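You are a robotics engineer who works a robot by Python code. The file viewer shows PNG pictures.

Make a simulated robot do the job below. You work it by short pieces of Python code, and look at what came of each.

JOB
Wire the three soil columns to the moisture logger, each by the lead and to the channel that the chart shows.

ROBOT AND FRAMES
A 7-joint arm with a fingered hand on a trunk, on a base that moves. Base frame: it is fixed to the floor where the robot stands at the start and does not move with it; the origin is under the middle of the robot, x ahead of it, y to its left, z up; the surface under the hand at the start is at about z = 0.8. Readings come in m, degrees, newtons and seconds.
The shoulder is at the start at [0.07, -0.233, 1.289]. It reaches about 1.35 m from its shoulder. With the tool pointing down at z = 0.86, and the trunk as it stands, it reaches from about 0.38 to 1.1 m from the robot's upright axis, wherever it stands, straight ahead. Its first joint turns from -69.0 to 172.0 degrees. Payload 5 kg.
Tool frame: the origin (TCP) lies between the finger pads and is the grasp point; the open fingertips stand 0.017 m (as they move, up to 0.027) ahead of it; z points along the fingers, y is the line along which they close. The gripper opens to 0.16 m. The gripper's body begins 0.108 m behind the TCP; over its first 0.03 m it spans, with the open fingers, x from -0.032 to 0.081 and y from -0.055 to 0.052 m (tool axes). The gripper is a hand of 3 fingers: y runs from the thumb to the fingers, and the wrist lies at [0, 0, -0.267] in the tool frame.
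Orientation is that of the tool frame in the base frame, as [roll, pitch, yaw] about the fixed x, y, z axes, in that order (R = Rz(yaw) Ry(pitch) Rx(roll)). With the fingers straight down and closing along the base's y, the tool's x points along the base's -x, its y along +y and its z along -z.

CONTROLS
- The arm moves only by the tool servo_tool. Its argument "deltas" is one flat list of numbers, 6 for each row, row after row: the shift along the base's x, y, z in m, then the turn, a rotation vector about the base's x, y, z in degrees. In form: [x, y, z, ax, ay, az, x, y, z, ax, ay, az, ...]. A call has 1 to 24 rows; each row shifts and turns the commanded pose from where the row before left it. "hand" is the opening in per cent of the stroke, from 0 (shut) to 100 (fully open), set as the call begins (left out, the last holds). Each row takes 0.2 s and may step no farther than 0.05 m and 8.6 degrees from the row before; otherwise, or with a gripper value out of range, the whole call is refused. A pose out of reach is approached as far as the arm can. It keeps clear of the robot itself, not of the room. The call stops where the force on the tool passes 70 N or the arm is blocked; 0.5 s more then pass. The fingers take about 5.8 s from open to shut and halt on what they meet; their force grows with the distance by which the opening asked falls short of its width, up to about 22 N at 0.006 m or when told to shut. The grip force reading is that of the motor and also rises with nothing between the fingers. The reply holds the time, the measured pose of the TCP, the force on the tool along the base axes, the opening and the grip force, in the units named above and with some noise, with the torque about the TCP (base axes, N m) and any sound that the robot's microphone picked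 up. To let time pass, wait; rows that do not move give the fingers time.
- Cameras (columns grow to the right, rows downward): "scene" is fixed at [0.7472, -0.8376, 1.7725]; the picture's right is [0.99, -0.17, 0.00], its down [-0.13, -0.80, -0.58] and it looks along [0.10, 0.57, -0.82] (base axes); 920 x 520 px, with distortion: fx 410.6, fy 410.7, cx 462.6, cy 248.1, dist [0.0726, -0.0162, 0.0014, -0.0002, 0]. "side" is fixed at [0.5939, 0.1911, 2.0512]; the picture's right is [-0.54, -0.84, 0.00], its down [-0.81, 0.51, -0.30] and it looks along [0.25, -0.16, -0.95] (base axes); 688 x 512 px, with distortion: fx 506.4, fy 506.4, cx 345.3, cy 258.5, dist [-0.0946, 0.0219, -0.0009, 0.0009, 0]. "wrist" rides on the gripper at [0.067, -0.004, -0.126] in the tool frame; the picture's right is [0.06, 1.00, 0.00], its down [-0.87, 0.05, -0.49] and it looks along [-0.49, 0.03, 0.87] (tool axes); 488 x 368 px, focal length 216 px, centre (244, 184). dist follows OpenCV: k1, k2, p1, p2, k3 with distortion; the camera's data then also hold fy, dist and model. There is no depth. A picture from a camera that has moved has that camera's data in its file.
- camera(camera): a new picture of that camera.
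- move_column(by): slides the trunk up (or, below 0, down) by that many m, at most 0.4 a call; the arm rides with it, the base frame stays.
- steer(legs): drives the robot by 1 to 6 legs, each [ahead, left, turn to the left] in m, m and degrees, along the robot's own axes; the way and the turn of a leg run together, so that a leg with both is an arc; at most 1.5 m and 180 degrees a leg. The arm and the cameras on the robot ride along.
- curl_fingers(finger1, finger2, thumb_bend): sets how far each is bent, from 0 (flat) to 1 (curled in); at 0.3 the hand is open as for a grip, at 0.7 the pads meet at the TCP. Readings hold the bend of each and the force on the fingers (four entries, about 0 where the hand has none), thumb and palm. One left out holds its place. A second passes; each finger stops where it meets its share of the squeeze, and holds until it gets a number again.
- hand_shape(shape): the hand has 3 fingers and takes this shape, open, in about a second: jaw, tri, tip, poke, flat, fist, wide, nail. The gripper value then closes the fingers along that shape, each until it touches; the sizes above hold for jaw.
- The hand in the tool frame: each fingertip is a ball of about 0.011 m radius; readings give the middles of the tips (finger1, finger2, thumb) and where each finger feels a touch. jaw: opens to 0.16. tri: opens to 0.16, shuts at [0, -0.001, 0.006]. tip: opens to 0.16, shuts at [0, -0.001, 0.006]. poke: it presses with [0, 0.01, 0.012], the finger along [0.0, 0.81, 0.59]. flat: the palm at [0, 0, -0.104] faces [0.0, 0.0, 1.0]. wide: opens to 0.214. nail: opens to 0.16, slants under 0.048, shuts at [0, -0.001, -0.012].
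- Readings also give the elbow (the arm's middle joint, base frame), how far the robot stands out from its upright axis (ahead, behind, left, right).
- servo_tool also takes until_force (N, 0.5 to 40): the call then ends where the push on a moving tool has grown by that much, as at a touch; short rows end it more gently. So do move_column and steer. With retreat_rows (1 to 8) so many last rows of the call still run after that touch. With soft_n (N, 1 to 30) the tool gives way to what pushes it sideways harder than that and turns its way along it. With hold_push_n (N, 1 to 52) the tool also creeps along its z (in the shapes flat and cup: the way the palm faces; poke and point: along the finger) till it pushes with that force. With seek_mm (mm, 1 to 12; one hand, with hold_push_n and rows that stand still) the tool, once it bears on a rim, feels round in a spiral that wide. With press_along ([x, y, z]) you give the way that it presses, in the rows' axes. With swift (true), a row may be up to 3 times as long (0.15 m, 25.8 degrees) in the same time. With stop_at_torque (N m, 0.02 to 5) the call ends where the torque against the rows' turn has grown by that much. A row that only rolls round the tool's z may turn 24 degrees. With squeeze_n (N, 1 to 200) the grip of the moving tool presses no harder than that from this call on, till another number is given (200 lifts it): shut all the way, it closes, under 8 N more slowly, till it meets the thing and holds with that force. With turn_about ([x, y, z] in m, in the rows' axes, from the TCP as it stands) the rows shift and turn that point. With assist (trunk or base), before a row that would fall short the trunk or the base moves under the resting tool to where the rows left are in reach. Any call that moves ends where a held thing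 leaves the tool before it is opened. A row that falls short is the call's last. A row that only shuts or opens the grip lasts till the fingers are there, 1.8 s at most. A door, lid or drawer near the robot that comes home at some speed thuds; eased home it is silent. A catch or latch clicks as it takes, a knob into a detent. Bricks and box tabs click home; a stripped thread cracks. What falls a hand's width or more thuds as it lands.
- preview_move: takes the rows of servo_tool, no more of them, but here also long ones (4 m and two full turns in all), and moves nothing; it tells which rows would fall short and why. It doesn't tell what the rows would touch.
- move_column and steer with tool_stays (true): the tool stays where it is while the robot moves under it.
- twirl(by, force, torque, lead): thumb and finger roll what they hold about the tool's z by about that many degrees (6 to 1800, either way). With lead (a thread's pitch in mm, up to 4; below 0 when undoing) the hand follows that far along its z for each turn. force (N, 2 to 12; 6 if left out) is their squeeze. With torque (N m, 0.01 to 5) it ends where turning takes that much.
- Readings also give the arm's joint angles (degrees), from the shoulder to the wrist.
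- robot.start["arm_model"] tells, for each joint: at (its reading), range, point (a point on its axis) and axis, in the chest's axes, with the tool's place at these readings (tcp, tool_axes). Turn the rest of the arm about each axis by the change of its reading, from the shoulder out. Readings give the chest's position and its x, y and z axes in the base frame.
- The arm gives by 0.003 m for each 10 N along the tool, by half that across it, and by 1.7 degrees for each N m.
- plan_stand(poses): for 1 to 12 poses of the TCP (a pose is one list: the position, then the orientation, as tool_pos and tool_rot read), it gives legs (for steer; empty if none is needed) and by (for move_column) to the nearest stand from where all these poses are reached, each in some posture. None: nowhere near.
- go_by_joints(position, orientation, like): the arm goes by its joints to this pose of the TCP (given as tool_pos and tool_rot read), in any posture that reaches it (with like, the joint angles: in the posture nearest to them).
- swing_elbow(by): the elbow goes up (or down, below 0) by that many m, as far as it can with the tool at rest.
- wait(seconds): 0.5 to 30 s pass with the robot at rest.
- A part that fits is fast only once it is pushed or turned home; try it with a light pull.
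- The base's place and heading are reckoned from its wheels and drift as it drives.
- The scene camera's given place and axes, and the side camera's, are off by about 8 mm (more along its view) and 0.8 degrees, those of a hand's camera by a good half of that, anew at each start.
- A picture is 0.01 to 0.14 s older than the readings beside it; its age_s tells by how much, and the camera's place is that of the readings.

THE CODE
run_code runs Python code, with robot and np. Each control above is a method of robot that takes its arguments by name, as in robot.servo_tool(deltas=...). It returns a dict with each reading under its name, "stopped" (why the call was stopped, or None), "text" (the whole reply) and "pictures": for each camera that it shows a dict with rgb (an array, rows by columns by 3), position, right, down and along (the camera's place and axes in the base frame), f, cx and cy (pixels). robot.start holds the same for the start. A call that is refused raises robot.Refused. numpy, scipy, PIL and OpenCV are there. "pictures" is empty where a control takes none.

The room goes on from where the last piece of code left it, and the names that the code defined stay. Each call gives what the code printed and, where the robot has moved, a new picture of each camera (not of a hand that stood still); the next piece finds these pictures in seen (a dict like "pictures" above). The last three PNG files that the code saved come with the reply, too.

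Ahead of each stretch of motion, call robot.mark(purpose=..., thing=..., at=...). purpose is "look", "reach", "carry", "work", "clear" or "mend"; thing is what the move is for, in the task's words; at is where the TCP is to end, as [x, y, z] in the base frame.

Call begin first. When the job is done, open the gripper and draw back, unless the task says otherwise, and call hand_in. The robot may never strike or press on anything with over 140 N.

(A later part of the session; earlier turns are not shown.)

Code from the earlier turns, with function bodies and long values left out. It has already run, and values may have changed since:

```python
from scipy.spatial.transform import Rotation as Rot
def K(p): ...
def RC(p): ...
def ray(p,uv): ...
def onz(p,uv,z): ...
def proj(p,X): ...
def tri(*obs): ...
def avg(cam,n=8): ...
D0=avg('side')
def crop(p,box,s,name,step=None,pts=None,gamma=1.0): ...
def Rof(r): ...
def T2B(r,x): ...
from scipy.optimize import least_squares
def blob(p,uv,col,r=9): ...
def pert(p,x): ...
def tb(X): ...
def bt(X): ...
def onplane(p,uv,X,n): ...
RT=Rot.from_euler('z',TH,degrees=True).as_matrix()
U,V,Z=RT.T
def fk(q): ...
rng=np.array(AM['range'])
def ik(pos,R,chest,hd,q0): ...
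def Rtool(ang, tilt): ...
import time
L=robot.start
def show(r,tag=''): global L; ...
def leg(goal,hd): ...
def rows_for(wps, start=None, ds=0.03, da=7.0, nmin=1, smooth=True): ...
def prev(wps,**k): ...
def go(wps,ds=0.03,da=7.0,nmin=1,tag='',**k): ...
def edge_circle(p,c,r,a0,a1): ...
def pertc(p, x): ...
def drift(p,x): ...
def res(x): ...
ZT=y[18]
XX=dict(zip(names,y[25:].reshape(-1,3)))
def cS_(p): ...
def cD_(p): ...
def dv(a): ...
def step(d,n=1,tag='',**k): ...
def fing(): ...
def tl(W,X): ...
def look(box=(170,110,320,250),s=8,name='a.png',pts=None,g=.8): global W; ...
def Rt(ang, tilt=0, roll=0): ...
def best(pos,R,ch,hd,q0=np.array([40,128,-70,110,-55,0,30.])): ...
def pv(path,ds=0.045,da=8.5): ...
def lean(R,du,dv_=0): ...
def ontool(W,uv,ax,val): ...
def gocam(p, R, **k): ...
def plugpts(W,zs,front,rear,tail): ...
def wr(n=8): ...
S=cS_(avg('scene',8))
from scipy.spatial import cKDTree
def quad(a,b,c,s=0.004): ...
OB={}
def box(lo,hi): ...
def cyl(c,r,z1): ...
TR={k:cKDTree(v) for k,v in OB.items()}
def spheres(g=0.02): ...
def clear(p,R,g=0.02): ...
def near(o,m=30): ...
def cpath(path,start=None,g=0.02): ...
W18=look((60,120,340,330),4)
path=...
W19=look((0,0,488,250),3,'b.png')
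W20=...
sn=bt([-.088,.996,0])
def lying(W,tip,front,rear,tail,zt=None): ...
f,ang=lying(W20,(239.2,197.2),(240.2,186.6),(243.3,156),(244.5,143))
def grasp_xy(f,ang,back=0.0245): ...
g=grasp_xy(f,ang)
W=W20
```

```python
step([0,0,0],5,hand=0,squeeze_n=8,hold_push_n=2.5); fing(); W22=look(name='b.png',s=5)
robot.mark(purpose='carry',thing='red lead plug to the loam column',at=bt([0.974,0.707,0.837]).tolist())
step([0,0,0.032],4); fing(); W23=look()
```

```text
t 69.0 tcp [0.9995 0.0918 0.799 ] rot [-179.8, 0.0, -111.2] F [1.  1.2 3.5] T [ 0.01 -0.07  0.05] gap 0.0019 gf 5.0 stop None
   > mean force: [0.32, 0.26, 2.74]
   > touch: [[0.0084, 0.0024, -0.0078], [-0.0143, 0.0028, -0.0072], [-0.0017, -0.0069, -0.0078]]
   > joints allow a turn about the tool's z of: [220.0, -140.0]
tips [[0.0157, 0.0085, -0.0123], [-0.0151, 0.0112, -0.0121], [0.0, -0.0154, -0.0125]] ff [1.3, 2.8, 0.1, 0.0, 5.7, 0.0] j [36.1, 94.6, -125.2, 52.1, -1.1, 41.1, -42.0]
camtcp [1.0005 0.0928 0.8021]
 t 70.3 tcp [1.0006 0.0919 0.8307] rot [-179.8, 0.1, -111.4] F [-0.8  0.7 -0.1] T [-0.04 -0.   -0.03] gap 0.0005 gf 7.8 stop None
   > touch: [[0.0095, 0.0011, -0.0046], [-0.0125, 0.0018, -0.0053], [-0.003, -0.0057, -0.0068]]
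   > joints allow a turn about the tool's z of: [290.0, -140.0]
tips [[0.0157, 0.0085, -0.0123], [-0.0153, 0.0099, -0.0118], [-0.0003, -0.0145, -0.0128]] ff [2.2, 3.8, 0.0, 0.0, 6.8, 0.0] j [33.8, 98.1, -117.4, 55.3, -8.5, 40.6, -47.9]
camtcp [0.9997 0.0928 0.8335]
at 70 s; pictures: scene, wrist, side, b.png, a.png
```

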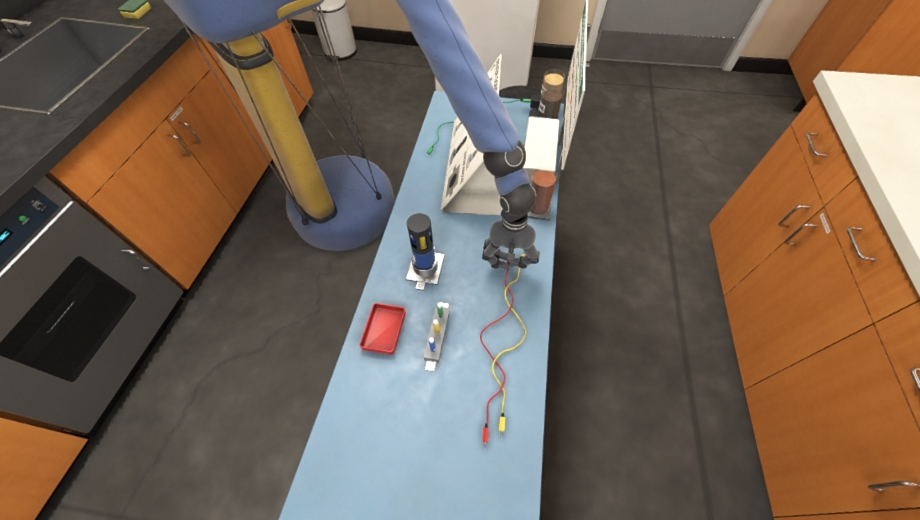

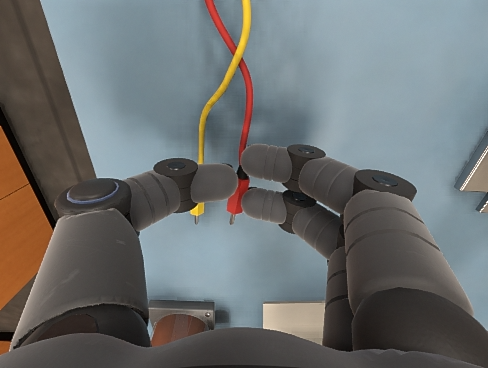

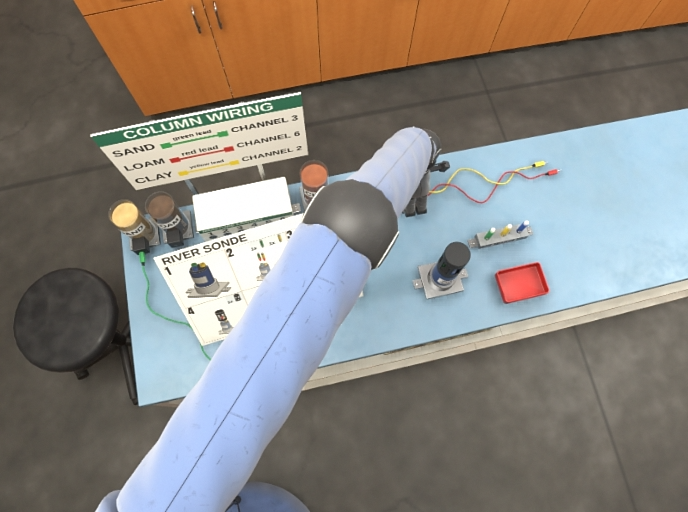

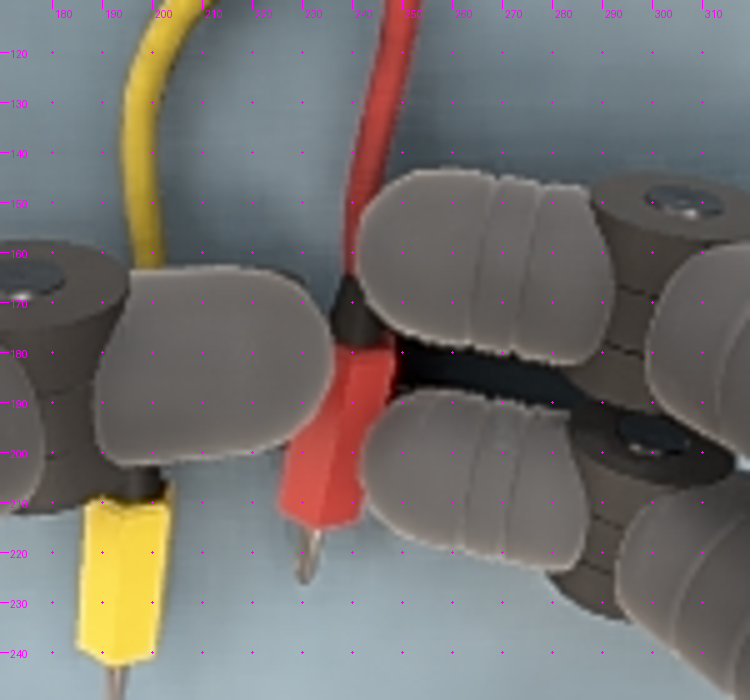

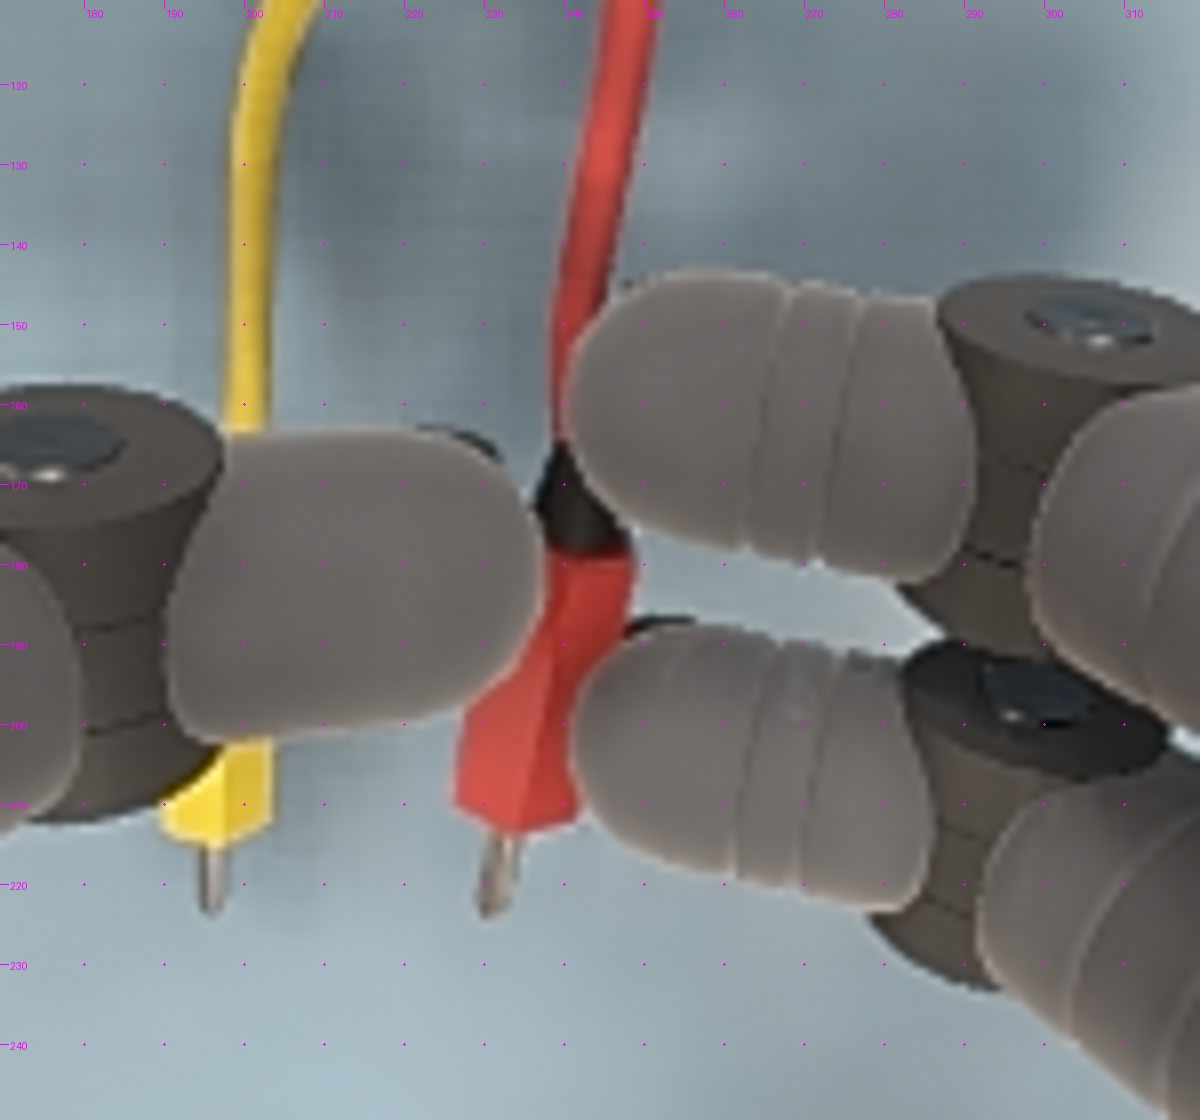

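```python
for n,(a,b,c) in {'g1':((.9467,.3647,.805),(.80,.352,.805),(.891,.36,1.01)),'g2':((.925,.615,.805),(.777,.602,.805),(.868,.609,1.01))}.items():
    p,s=quad(a,b,c); p=p[s<=1]; OB[n]=np.r_[p+[0,.002,0],p-[0,.003,0]]; TR[n]=cKDTree(OB[n])
CH={6:.4211,5:.4578,4:.4948,3:.5318,2:.5683,1:.6049}
ALL=cKDTree(np.concatenate(list(OB.values())))
SP=np.r_[spheres(0.004),[[-.038,-.004,-.005,.003,0]]]
def cl(ps,R,S=SP):
    C=(np.array(ps)[:,None]+S[:,:3]@(RT.T@R).T); d=ALL.query(C.reshape(-1,3),distance_upper_bound=.12)[0].reshape(C.shape[:2])-S[:,3]; return min(d.min(),(C[...,2]-S[:,3]-ZT).min())
vs=np.arange(.2,.45,.025)
for z in (.87,.89,.91,.93,.95,.97):
    r=max((cl([(u,v,z) for v in vs],Rt(a,t)),u,a,t) for u in (.965,.975,.985,.995,1.005) for a in (0,20,35,50) for t in (0,6,12))
    print(z,r)
```

```text
0.87 (np.float64(-0.0005125449718477101), 0.965, 20, 12)
0.89 (np.float64(-0.0016331673676583426), 0.975, 20, 12)
0.91 (np.float64(0.0010748253825020575), 0.985, 20, 12)
0.93 (np.float64(0.004696251827961573), 0.985, 20, 12)
0.95 (np.float64(0.015209457682030513), 0.975, 35, 12)
0.97 (np.float64(0.02538124084648904), 0.965, 0, 12)
at 70 s; pictures: none, as the robot has not moved
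```

```python
path=[((0.99,0.14,0.89),Rt(60,0)),((0.985,0.20,0.975),Rt(22,5)),((0.987,0.28,0.982),Rt(12,6)),((0.985,0.40,0.982),Rt(10,6))]
cpath(path,g=.004)
def sc(box=(440,90,580,460),s=3.5,name='b.png'):
    global S
    S=cS_(avg('scene',5)); crop(S,box,s,name,20); return S
if pv(path):
    go(path,ds=.022,da=7); fing(); W24=look(s=5); sc()
```

```text
sign (20, 'finger', [0.986, 0.228, 0.977])
   table (29, 'thumb', [1.001, 0.092, 0.831])
every row is in reach
 t 75.1 tcp [0.9849 0.4005 0.982 ] rot [-179.9, -6.3, 169.8] F [ 1.   0.2 -0.5] T [0.   0.   0.03] gap 0.0004 gf 7.6 stop None
   > touch: [[0.0085, 0.0006, -0.0047], [-0.0115, 0.0016, -0.0056], [-0.0032, -0.0059, -0.0059]]
   > joints allow a turn about the tool's z of: [150.0, -250.0]
tips [[0.014, 0.0078, -0.0112], [-0.0145, 0.0099, -0.0112], [-0.0003, -0.0145, -0.0128]] ff [2.2, 4.1, 0.0, 0.0, 6.9, 0.0] j [42.9, 109.2, -77.0, 88.6, -63.7, 17.0, 24.1]
camtcp [0.9853 0.4002 0.9852]
at 75 s; pictures: scene, wrist, side, a.png, b.png
```

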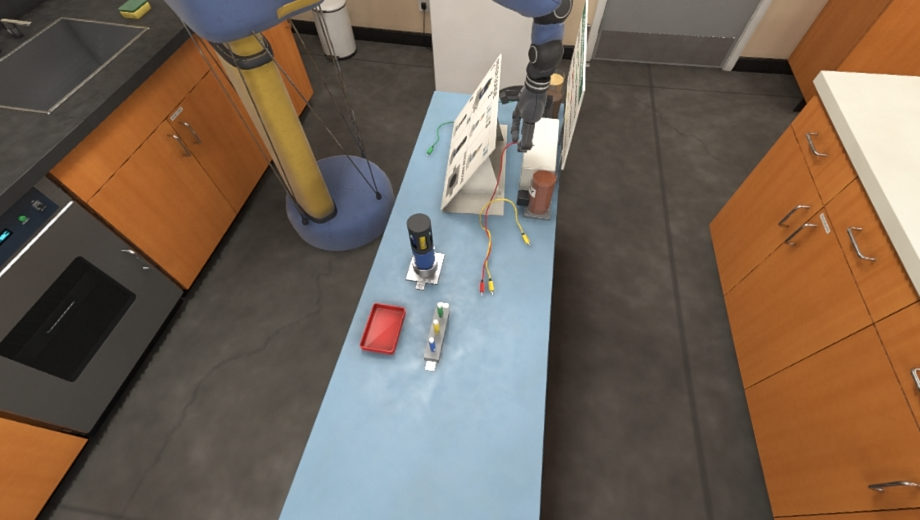

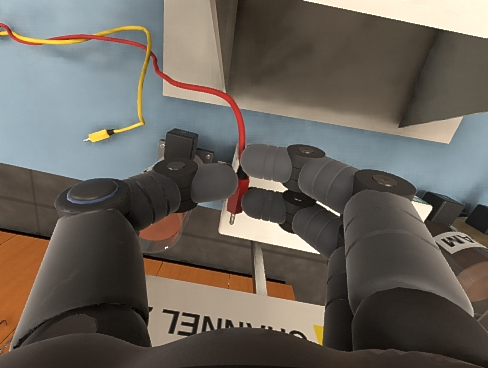

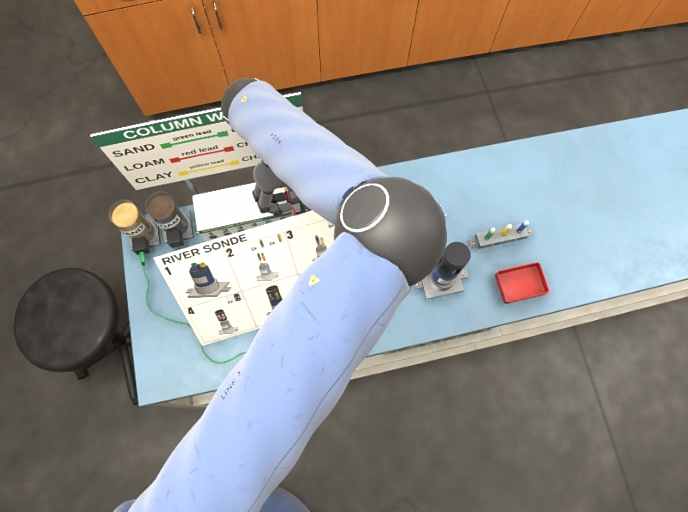

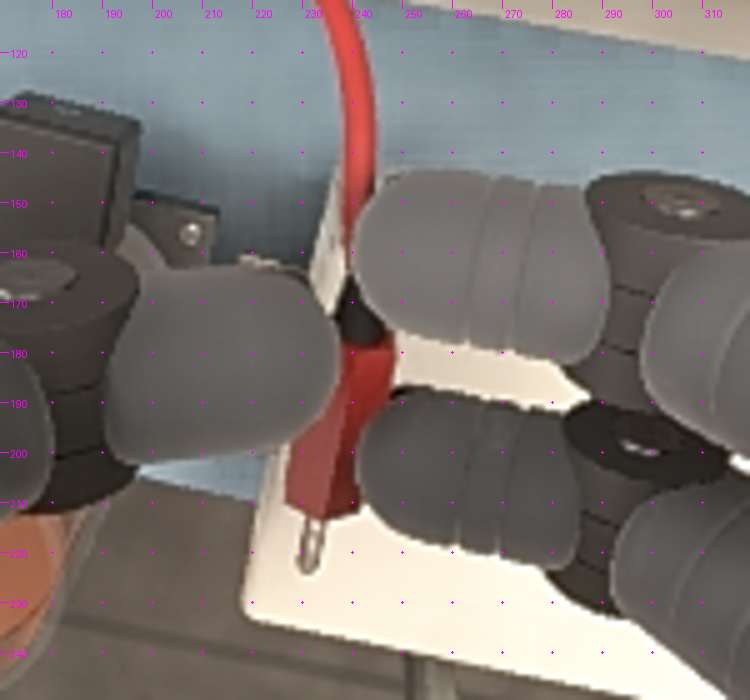

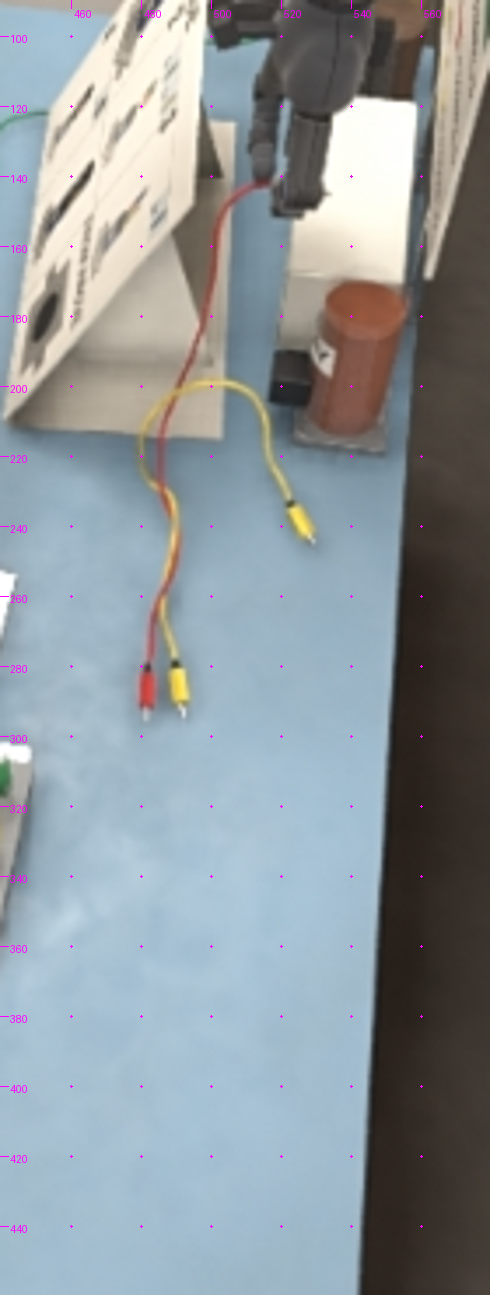

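```python
def inhand(W,tip,tail,zt=-0.005,zl=-0.005):
    a=ontool(W,tip,2,zt); b=ontool(W,tail,2,zl); phi=np.degrees(np.arctan2(-(a-b)[1],-(a-b)[0])); print('tip',a,'tail',b,'phi',phi,'len',np.linalg.norm(a-b)); return a,phi
tipT,phi=inhand(W24,(230.8,224.3),(241.3,164))
def Rp(phi,tilt=0,roll=0,yaw=0):
    return Rot.from_rotvec(Z*np.radians(yaw)).as_matrix()@Rot.from_rotvec(V*np.radians(tilt)).as_matrix()@Rot.from_rotvec(-U*np.radians(roll)).as_matrix()@Rt(phi)
def at_tip(p,R): return (np.array(p)-RT.T@R@tipT,R)
for rl in (15,25,32,40):
  for yaw in (0,-3):
    for t in (0,3):
        R=Rp(phi,t,rl,yaw); print(rl,yaw,t,near(clear(*at_tip((.996,CH[6],.844),R),.002),20),'|',near(clear(*at_tip((1.013,CH[6],.844),R),.002),20))
```

```text
tip [-0.0404 -0.0066 -0.005 ] tail [ 0.0094 -0.0019 -0.005 ] phi 5.347468525150392 len 0.05002704012334218
15 0 0 {'sign': (-1, 'cam')} | {'sign': (13, 'cam'), 'logger': (4, 'finger')}
15 0 3 {'sign': (2, 'cam'), 'logger': (19, 'finger')} | {'sign': (17, 'cam'), 'logger': (3, 'finger')}
15 -3 0 {'sign': (0, 'cam'), 'logger': (18, 'finger')} | {'sign': (15, 'cam'), 'logger': (2, 'finger')}
15 -3 3 {'sign': (4, 'cam'), 'logger': (15, 'finger')} | {'sign': (18, 'cam'), 'logger': (-1, 'finger')}
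25 0 0 {'sign': (4, 'cam')} | {'sign': (18, 'cam'), 'logger': (3, 'finger')}
25 0 3 {'sign': (7, 'cam'), 'logger': (18, 'finger')} | {'logger': (2, 'finger')}
25 -3 0 {'sign': (6, 'cam'), 'logger': (17, 'finger')} | {'logger': (0, 'finger')}
25 -3 3 {'sign': (10, 'cam'), 'logger': (14, 'finger')} | {'logger': (-2, 'finger')}
32 0 0 {'sign': (8, 'wrist'), 'base': (15, 'finger'), 'table': (18, 'finger')} | {'logger': (4, 'finger'), 'base': (15, 'finger'), 'table': (18, 'finger')}
32 0 3 {'sign': (11, 'cam'), 'logger': (18, 'finger'), 'base': (18, 'finger')} | {'logger': (1, 'finger'), 'base': (18, 'finger')}
32 -3 0 {'sign': (12, 'cam'), 'logger': (16, 'finger'), 'base': (15, 'finger'), 'table': (18, 'finger')} | {'logger': (-1, 'finger'), 'base': (16, 'finger'), 'table': (18, 'finger')}
32 -3 3 {'sign': (15, 'cam'), 'logger': (13, 'finger'), 'base': (18, 'finger')} | {'logger': (-4, 'finger'), 'base': (19, 'finger')}
40 0 0 {'sign': (12, 'wrist'), 'base': (10, 'finger'), 'table': (13, 'finger')} | {'logger': (3, 'finger'), 'base': (10, 'finger'), 'table': (13, 'finger')}
40 0 3 {'sign': (17, 'cam'), 'logger': (17, 'finger'), 'base': (13, 'finger'), 'table': (14, 'finger')} | {'logger': (0, 'finger'), 'base': (13, 'finger'), 'table': (14, 'finger')}
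40 -3 0 {'sign': (19, 'cam'), 'logger': (14, 'finger'), 'base': (10, 'finger'), 'table': (13, 'finger')} | {'logger': (-3, 'finger'), 'base': (11, 'finger'), 'table': (13, 'finger')}
40 -3 3 {'logger': (12, 'finger'), 'base': (13, 'finger'), 'table': (14, 'finger')} | {'logger': (-5, 'finger'), 'base': (14, 'finger'), 'table': (14, 'finger')}
at 75 s; pictures: none, as the robot has not moved
```

```python
def dists(p,R,S):
    C=np.array(p)+S[:,:3]@(RT.T@R).T; d=np.minimum(ALL.query(C,distance_upper_bound=.09)[0],C[:,2]-ZT); return np.minimum(d,.09)-S[:,3]
def plan(a,b,n=5,S=SP,want=.022,ws=1.0):
    # a,b: (u,v,z,phi,tilt,roll)
    a,b=np.array(a,float),np.array(b,float); sc_=np.array([1,1,1,.002,.003,.002]); X0=np.linspace(a,b,n+2)[1:-1]
    def f(x):
        X=np.r_[[a],x.reshape(n,6)/sc_,[b]]; r=[]
        for q in np.r_[X[1:-1],(X[1:]+X[:-1])/2]:
            d=dists(q[:3],Rp(*q[3:]),S); r+=[max(0,want-d[S[:,4]==k].min())**2/want*6 for k in range(5)]
        return np.r_[r,(np.diff(X,2,axis=0)*sc_).ravel()*.5*ws,(np.diff(X,axis=0)*sc_).ravel()*.15*ws]
    s=least_squares(f,(X0*sc_).ravel(),diff_step=None,max_nfev=25); X=np.r_[s.x.reshape(n,6)/sc_,[b]]; print(X)
    return [(q[:3],Rp(*q[3:])) for q in X]
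def armclear():
    Pj=tb(fk(np.array(L['joint angles']))[2]@np.array(L['chest axes'])+L['chest position']); o={}
    for n,i,j,r0,r1 in [('link',5,4,.036,.047),('fore',4,3,.047,.065)]:
        t=np.linspace(0,1,20); C=Pj[i]+np.outer(t,Pj[j]-Pj[i])
        for k in('sign','chart'): o[n+'-'+k]=round(1000*(TR[k].query(C)[0]-r0-t*(r1-r0)).min())
    print(o)
p1,R1=at_tip((.990,CH[6],.846),Rp(phi,7,35))
t=time.time(); path=plan((*tb(W['tcp']),10,6,0),(*p1,phi,7,35),4); print(time.time()-t)
cpath(path,g=.002); pv(path)
```

```text
[[ 0.9678  0.4172  0.9655 23.4279 13.4503 22.3375]
 [ 0.9545  0.4303  0.941  32.1639 20.7961 39.9039]
 [ 0.9455  0.4356  0.9083 30.3746 25.4213 48.05  ]
 [ 0.9392  0.4318  0.8735 19.3225 20.9793 46.8342]
 [ 0.9488  0.4205  0.8453  5.3475  7.     35.    ]]
4.087268114089966
   sign (11, 'cam', [0.949, 0.421, 0.845])
   g1 (31, 'thumb', [0.949, 0.421, 0.845])
   chart (17, 'wrist', [0.96, 0.425, 0.952])
   logger (18, 'thumb', [0.939, 0.432, 0.873])
   base (19, 'finger', [0.949, 0.421, 0.845])
   table (22, 'finger', [0.949, 0.421, 0.845])
would fall short: row 3, 4, 5 (row 3: joint 1 at its end (1 is at the shoulder); short by 0.008 m and 2.0 degrees; another posture of the arm reaches the last pose; with assist the robot looks for a place from which the rows are in reach)
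at 75 s; pictures: scene, wrist, side
```

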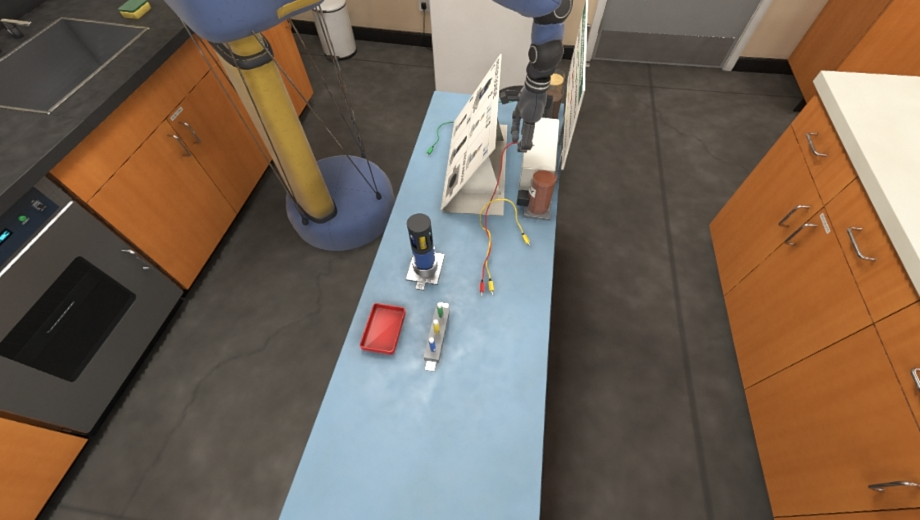

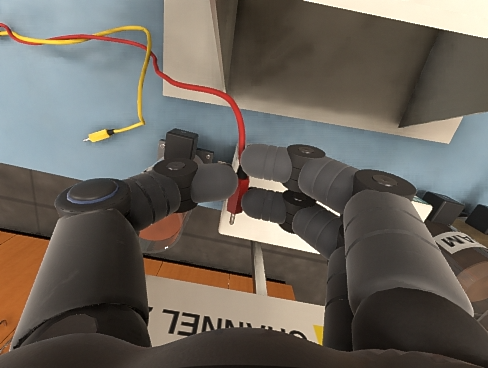

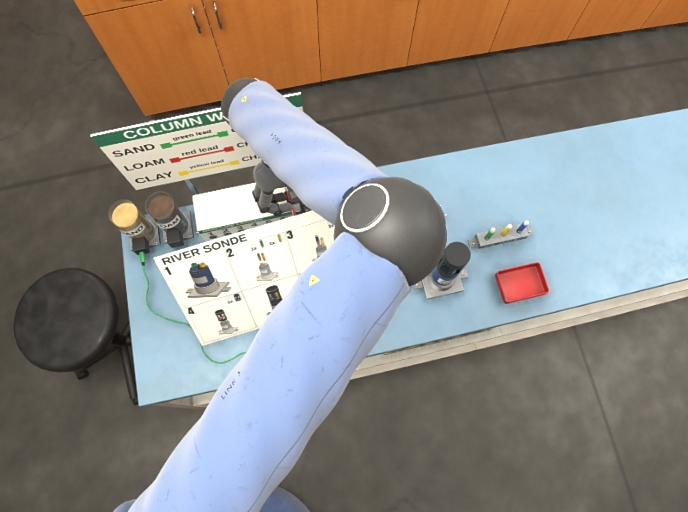

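```python
SP=np.r_[spheres(0.002),[[*tipT,.002,0]],[[0,0,-.36,.047,3]]]
zs_=np.arange(.86,.985,.015)
for rl in (0,15,25,35):
  for v in (.42,.47):
    r=sorted(((round(1000*cl([(u,v,z) for z in zs_],Rp(a,t,rl),SP)),u,a,t) for u in (.94,.945,.95,.955,.96) for a in (5,15,25,35) for t in (8,12,16,20)),reverse=True)[:3]
    print(rl,v,r)
armclear()
```

```text
0 0.42 [(0, 0.955, 35, 16), (-1, 0.96, 35, 16), (-1, 0.96, 25, 16)]
0 0.47 [(-1, 0.96, 5, 16), (-3, 0.955, 15, 16), (-4, 0.96, 15, 16)]
15 0.42 [(-1, 0.96, 25, 16), (-1, 0.96, 15, 16), (-1, 0.96, 5, 16)]
15 0.47 [(0, 0.96, 15, 16), (0, 0.96, 5, 16), (0, 0.955, 15, 16)]
25 0.42 [(0, 0.945, 25, 20), (-1, 0.96, 15, 16), (-1, 0.96, 5, 16)]
25 0.47 [(2, 0.955, 15, 16), (1, 0.945, 15, 20), (1, 0.94, 25, 20)]
35 0.42 [(2, 0.955, 5, 20), (2, 0.945, 25, 20), (1, 0.955, 15, 20)]
35 0.47 [(5, 0.95, 15, 20), (3, 0.95, 5, 20), (2, 0.955, 5, 20)]
{'link-sign': 174, 'link-chart': 70, 'fore-sign': 246, 'fore-chart': 121}
at 75 s; pictures: none, as the robot has not moved
```

```python
robot.mark(purpose='carry',thing='red lead plug to logger channel 6',at=bt([0.973,0.421,0.838]).tolist())
show(robot.move_column(by=-0.17,tool_stays=True)); fing(); print(tb(L['elbow'])); armclear(); W=look(s=5)
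def plan(a,b,n=5,S=None,want=.02,ws=1.0,sc_=(1,1,1,.004,.003,.004)):
    S=SP[:-1] if S is None else S
    a,b=np.array(a,float),np.array(b,float); sc_=np.array(sc_); X0=np.linspace(a,b,n+2)[1:-1]
    def f(x):
        X=np.r_[[a],x.reshape(n,6)/sc_,[b]]; r=[]
        for q in np.r_[X[1:-1],(X[1:]+X[:-1])/2]:
            d=dists(q[:3],Rp(*q[3:]),S); r+=[max(0,want-d[S[:,4]==k].min())**2/want*6 for k in range(5)]
        return np.r_[r,(np.diff(X,2,axis=0)*sc_).ravel()*.5*ws,(np.diff(X,axis=0)*sc_).ravel()*.15*ws]
    s=least_squares(f,(X0*sc_).ravel(),max_nfev=25); X=np.r_[s.x.reshape(n,6)/sc_,[b]]; print(X)
    return [(q[:3],Rp(*q[3:])) for q in X]
p1,R1=at_tip((.988,CH[6],.848),Rp(phi,10,35))
path=plan((*tb(W['tcp']),10,6,0),(*p1,phi,10,35),5,want=.021)
cpath(path,g=.002); pv(path+[at_tip((.998,CH[6],.844),Rp(phi,1,35)),at_tip((1.015,CH[6],.844),Rp(phi,0,35))])
```

```text
t 78.3 tcp [0.9847 0.3992 0.9829] rot [-179.9, -6.3, 169.8] F [ 0.8 -0.2 -0.5] T [ 0.01 -0.04  0.05] gap 0.0004 gf 8.1 stop None
   > touch: [[0.0096, 0.0003, -0.0055], [-0.0124, 0.0023, -0.0052], [-0.0027, -0.0064, -0.0064]]
tips [[0.014, 0.0078, -0.0112], [-0.0145, 0.0099, -0.0112], [-0.0003, -0.0145, -0.0128]] ff [2.5, 3.9, 0.1, 0.0, 6.9, 0.0] j [42.0, 116.1, -61.2, 89.6, -80.2, 21.0, 19.6]
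[0.6147 0.2887 1.4419]
{'link-sign': 174, 'link-chart': 71, 'fore-sign': 243, 'fore-chart': 121}
camtcp [0.9852 0.3984 0.9852]
[[ 0.9873  0.3853  0.9716 13.1087  9.0119 20.7353]
 [ 0.9851  0.3739  0.954  15.4646 13.12   38.1419]
 [ 0.9735  0.3667  0.9283 15.8025 19.5255 48.7882]
 [ 0.9525  0.3721  0.897  13.2872 24.0065 50.0936]
 [ 0.9377  0.3912  0.8667  9.6847 21.6869 44.6494]
 [ 0.9468  0.4205  0.8495  5.3475 10.     35.    ]]
   sign (12, 'cam', [0.947, 0.421, 0.849])
   g1 (18, 'finger', [0.951, 0.374, 0.894])
   chart (17, 'wrist', [0.981, 0.371, 0.945])
   logger (16, 'finger', [0.972, 0.367, 0.926])
   clay (31, 'thumb', [0.975, 0.368, 0.933])
   base (22, 'finger', [0.946, 0.418, 0.851])
   table (25, 'finger', [0.947, 0.421, 0.849])
every row is in reach
at 78 s; pictures: scene, wrist, side, a.png
```

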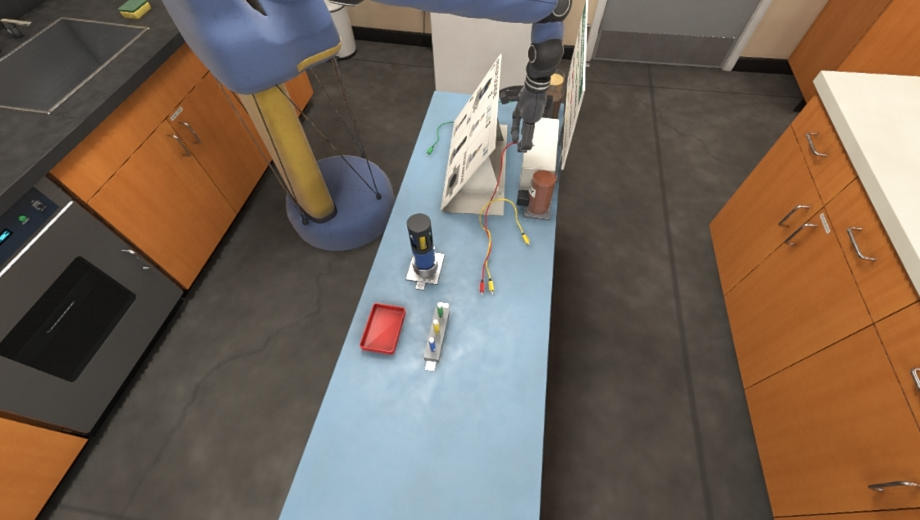

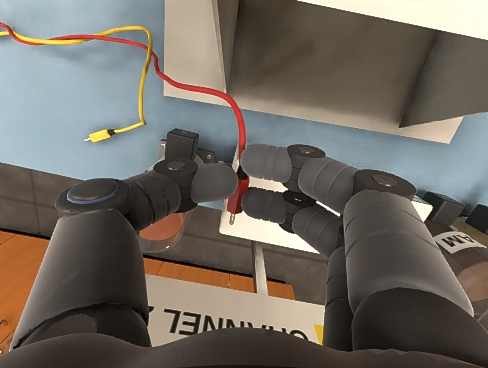

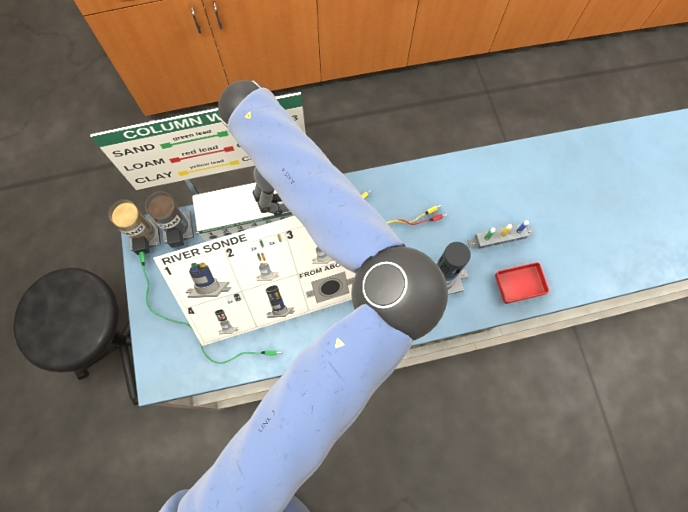

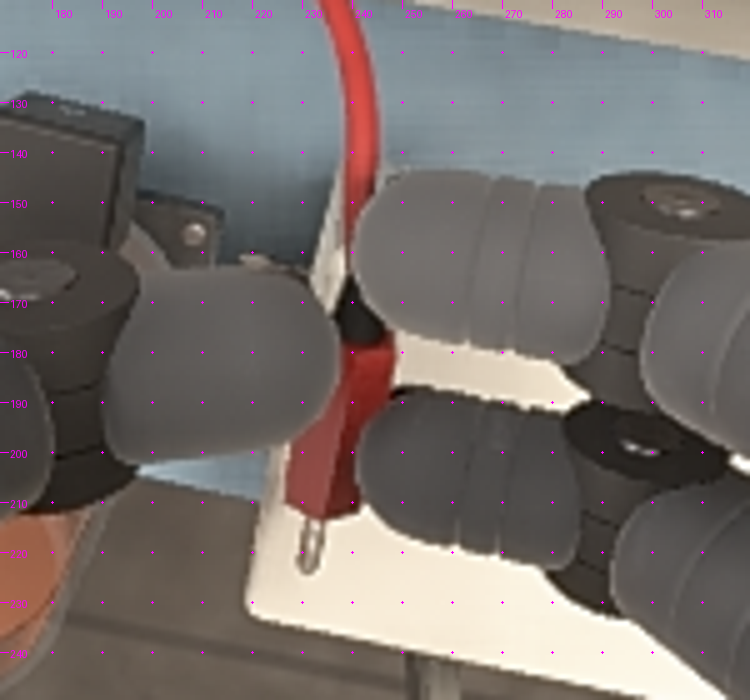

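```python
pathCH6=path
go(path[:3],ds=.015,da=6); armclear(); fing(); W25=look((100,100,400,330),4,'c.png')
if not L['stopped'] and np.linalg.norm(L['contact_force'])<3:
    go(path[3:],ds=.01,da=4,until_force=6); armclear(); fing(); W26=look((170,140,310,290),8); sc()
```

```text
t 81.5 tcp [0.9679 0.3725 0.9567] rot [-145.0, -23.4, 172.5] F [0.7 0.6 0.6] T [0.02 0.01 0.03] gap 0.0003 gf 7.6 stop stopped in row 9: the arm was blocked; the commanded pose is now the measured one
   > touch: [[0.0086, 0.0007, -0.0051], [-0.0118, 0.0019, -0.0052], [-0.0026, -0.0063, -0.0047]]
   > joints allow a turn about the tool's z of: [140.0, -210.0]
   > the forearm leant on something, up to 50 N
   > hardest press of base, trunk or arm so far: 34 N
   > stops so far: 1
   > stopped in row 9: the arm was blocked; the commanded pose is now the measured one
{'link-sign': 108, 'link-chart': 39, 'fore-sign': 157, 'fore-chart': 39}
tips [[0.014, 0.0078, -0.0112], [-0.0145, 0.0099, -0.0112], [-0.0003, -0.0145, -0.0128]] ff [2.2, 4.2, 0.0, 0.0, 6.8, 0.0] j [-8.6, 116.7, -35.1, 94.3, -83.8, 7.7, 26.6]
camtcp [0.9702 0.3741 0.9576]
at 81 s; hardest press of base, trunk or arm so far: 34 N; pictures: scene, wrist, side, c.png
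```

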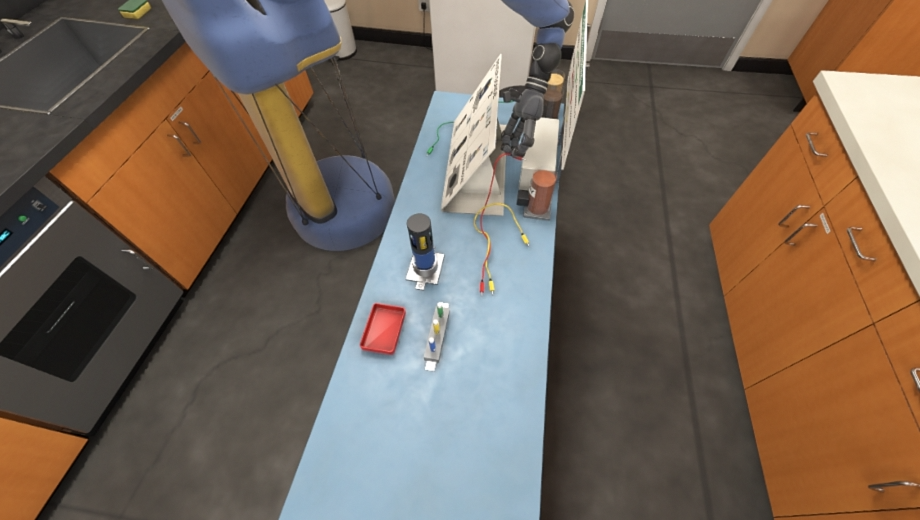

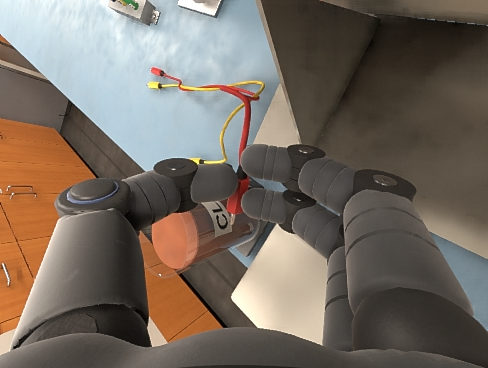

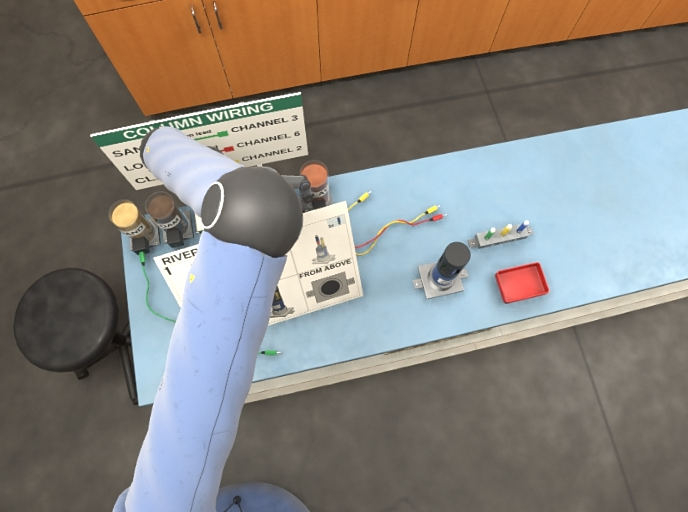

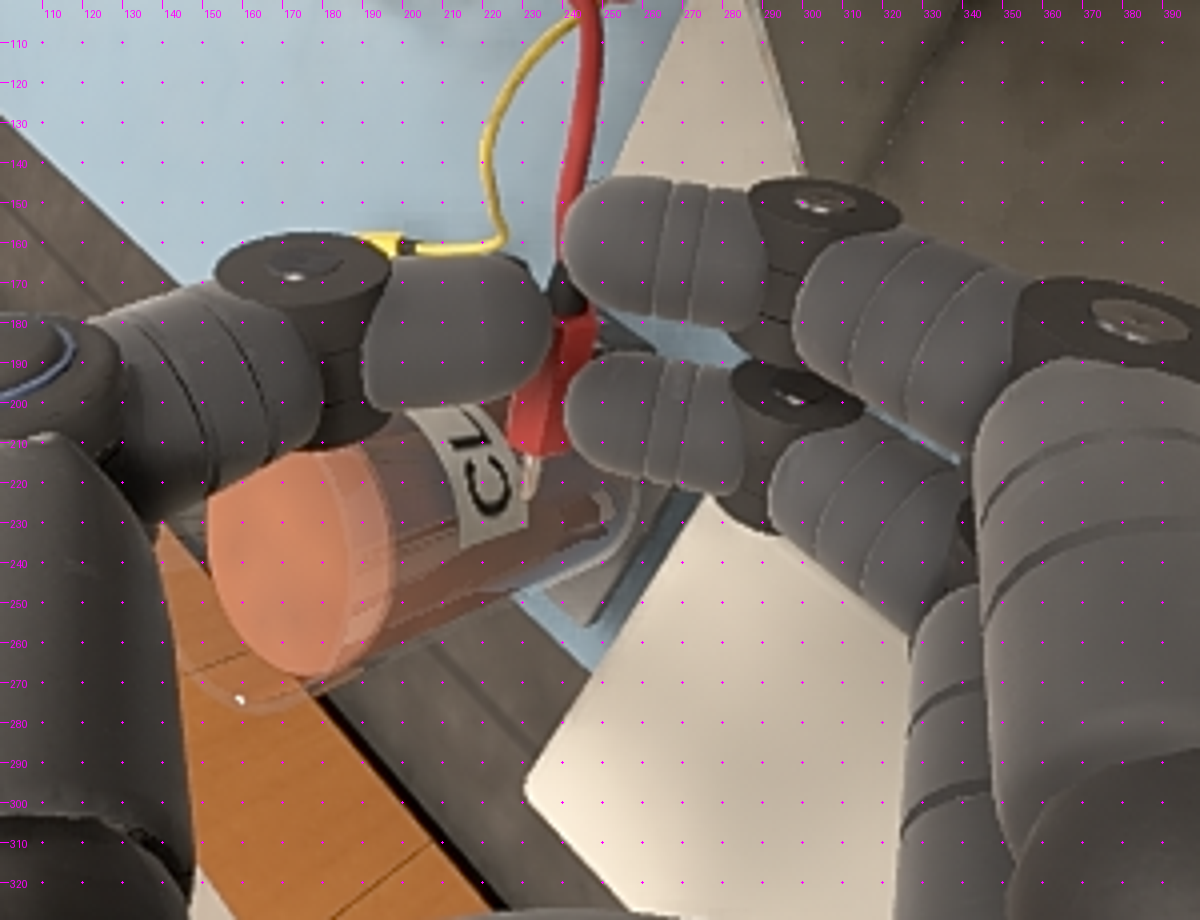

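```python
print(L['text'])
def armpts(q=None): return tb(fk(np.array(L['joint angles']) if q is None else q)[2]@np.array(L['chest axes'])+L['chest position'])
print(armpts()[3:], 'fk tcp',tb(fk(np.array(L['joint angles']))[0]@np.array(L['chest axes'])+L['chest position']),'wrist',tb(T2B(L,[0,0,-.267])))
def ik2(p,R,q0):
    A=np.array(L['chest axes']); pp=A@(bt(p)-L['chest position']); Rr=A@R
    def f(q):
        a,b,_=fk(q); return np.r_[(a-pp)*300,Rot.from_matrix(b@Rr.T).as_rotvec()*100,(q-q0)*0.004]
    s=least_squares(f,np.clip(q0,rng[:,0]+.5,rng[:,1]-.5),bounds=(rng[:,0],rng[:,1]),max_nfev=60); return s.x,np.linalg.norm(s.fun[:6])
q=np.array([42.0, 116.1, -61.2, 89.6, -80.2, 21.0, 19.6])
for p,R in pathCH6+[at_tip((.998,CH[6],.844),Rp(phi,1,35))]:
    q,e=ik2(p,R,q); A=armpts(q); print(q.round(0),round(e,2),'elb',A[3],'j5',A[4],'chart',TR['chart'].query(A[4])[0].__round__(3),'sign',TR['sign'].query(A[4])[0].__round__(3))
S=cS_(avg('scene',6)); D=cD_(avg('side',6)); A=bt(armpts()[3:6])
print('chart BL',tb(tri((W18,(192,274.5)),(cD_(D0),(135.5,189.5)))[0]),'TL',tb(onz(D,(90,134),1.2115)))
crop(S,(480,0,610,180),7,'a.png',10,proj(S,A)); crop(D,(80,80,330,260),5,'b.png',20,proj(D,np.r_[A,[XX['chart top R'],XX['chart bot R'],XX['sign top L']]]))
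```

```text
clock: 81.5
tool_pos: [1.037, 0.0154, 0.9567]
tool_rot: [-145.0, -23.4, 172.5]
contact_force: [0.9, 0.3, 0.6]
torque: [0.02, 0.0, 0.03]
finger_gap: 0.0003
grip_force: 7.6
shape: nail
bend: [0.75, 0.74, 0.6]
finger forces: [2.2, 4.2, 0.0, 0.0, 6.8, 0.0]
fingertips: [[0.014, 0.0078, -0.0112], [-0.0145, 0.0099, -0.0112], [-0.0003, -0.0145, -0.0128]]
touch: [[0.0086, 0.0007, -0.0051], [-0.0118, 0.0019, -0.0052], [-0.0026, -0.0063, -0.0047]]
joint angles: [-8.6, 116.7, -35.1, 94.3, -83.8, 7.7, 26.6]
elbow: [0.8427, 0.1634, 1.4978]
joints allow a turn about the tool's z of: [140.0, -210.0]
the forearm leant on something, up to 50 N
trunk travel left (down, up): [-0.66, 0.28]
robot x, y, heading: [0.3482, 0.7391, 30.2]
stands out: [0.518, 0.28, 0.28, 1.034]
chest position: [0.357, 0.7362, 1.2692]
chest axes: [[0.8661, 0.4998, -0.0016], [-0.4998, 0.8661, 0.0062], [0.0045, -0.0046, 1.0]]
hardest press of base, trunk or arm so far: 34 N
stops so far: 1
stopped in row 9: the arm was blocked; the commanded pose is now the measured one
[[0.7325 0.4414 1.4945]
 [1.0207 0.6081 1.2289]
 [1.0128 0.5419 1.1625]
 [1.0024 0.5072 1.121 ]] fk tcp [0.9625 0.3736 0.9617] wrist [[1.019  0.541  1.1574]]
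[ 19. 113. -47.  90. -84.  11.  21.] 0.0 elb [0.6768 0.3506 1.4624] j5 [1.029  0.5263 1.2998] chart 0.115 sign 0.265
[-10. 115. -33.  91. -84.   7.  25.] 0.0 elb [0.7394 0.4404 1.4792] j5 [1.0407 0.6034 1.2262] chart 0.066 sign 0.213
[-31. 117. -24.  90. -84.   8.  25.] 0.0 elb [0.7851 0.5127 1.4608] j5 [1.0426 0.6438 1.1479] chart 0.062 sign 0.167
[-38. 117. -20.  90. -84.   9.  27.] 0.0 elb [0.8005 0.5296 1.4371] j5 [1.034  0.6552 1.1039] chart 0.071 sign 0.143
[-34. 114. -20.  92. -82.   9.  35.] 0.0 elb [0.7922 0.503  1.4293] j5 [1.0203 0.6513 1.1016] chart 0.085 sign 0.128
[-19. 114. -31.  98. -72.   6.  48.] 0.0 elb [0.7624 0.4618 1.4557] j5 [0.9901 0.6317 1.1385] chart 0.115 sign 0.118
[-16. 114. -35. 102. -67.  -2.  56.] 0.0 elb [0.7544 0.4526 1.4623] j5 [0.9651 0.6261 1.1354] chart 0.14 sign 0.097
chart BL [1.1065 0.7488 0.972 ] TL [1.1116 0.7489 1.2115]
at 81 s; hardest press of base, trunk or arm so far: 34 N; pictures: a.png, b.png
```

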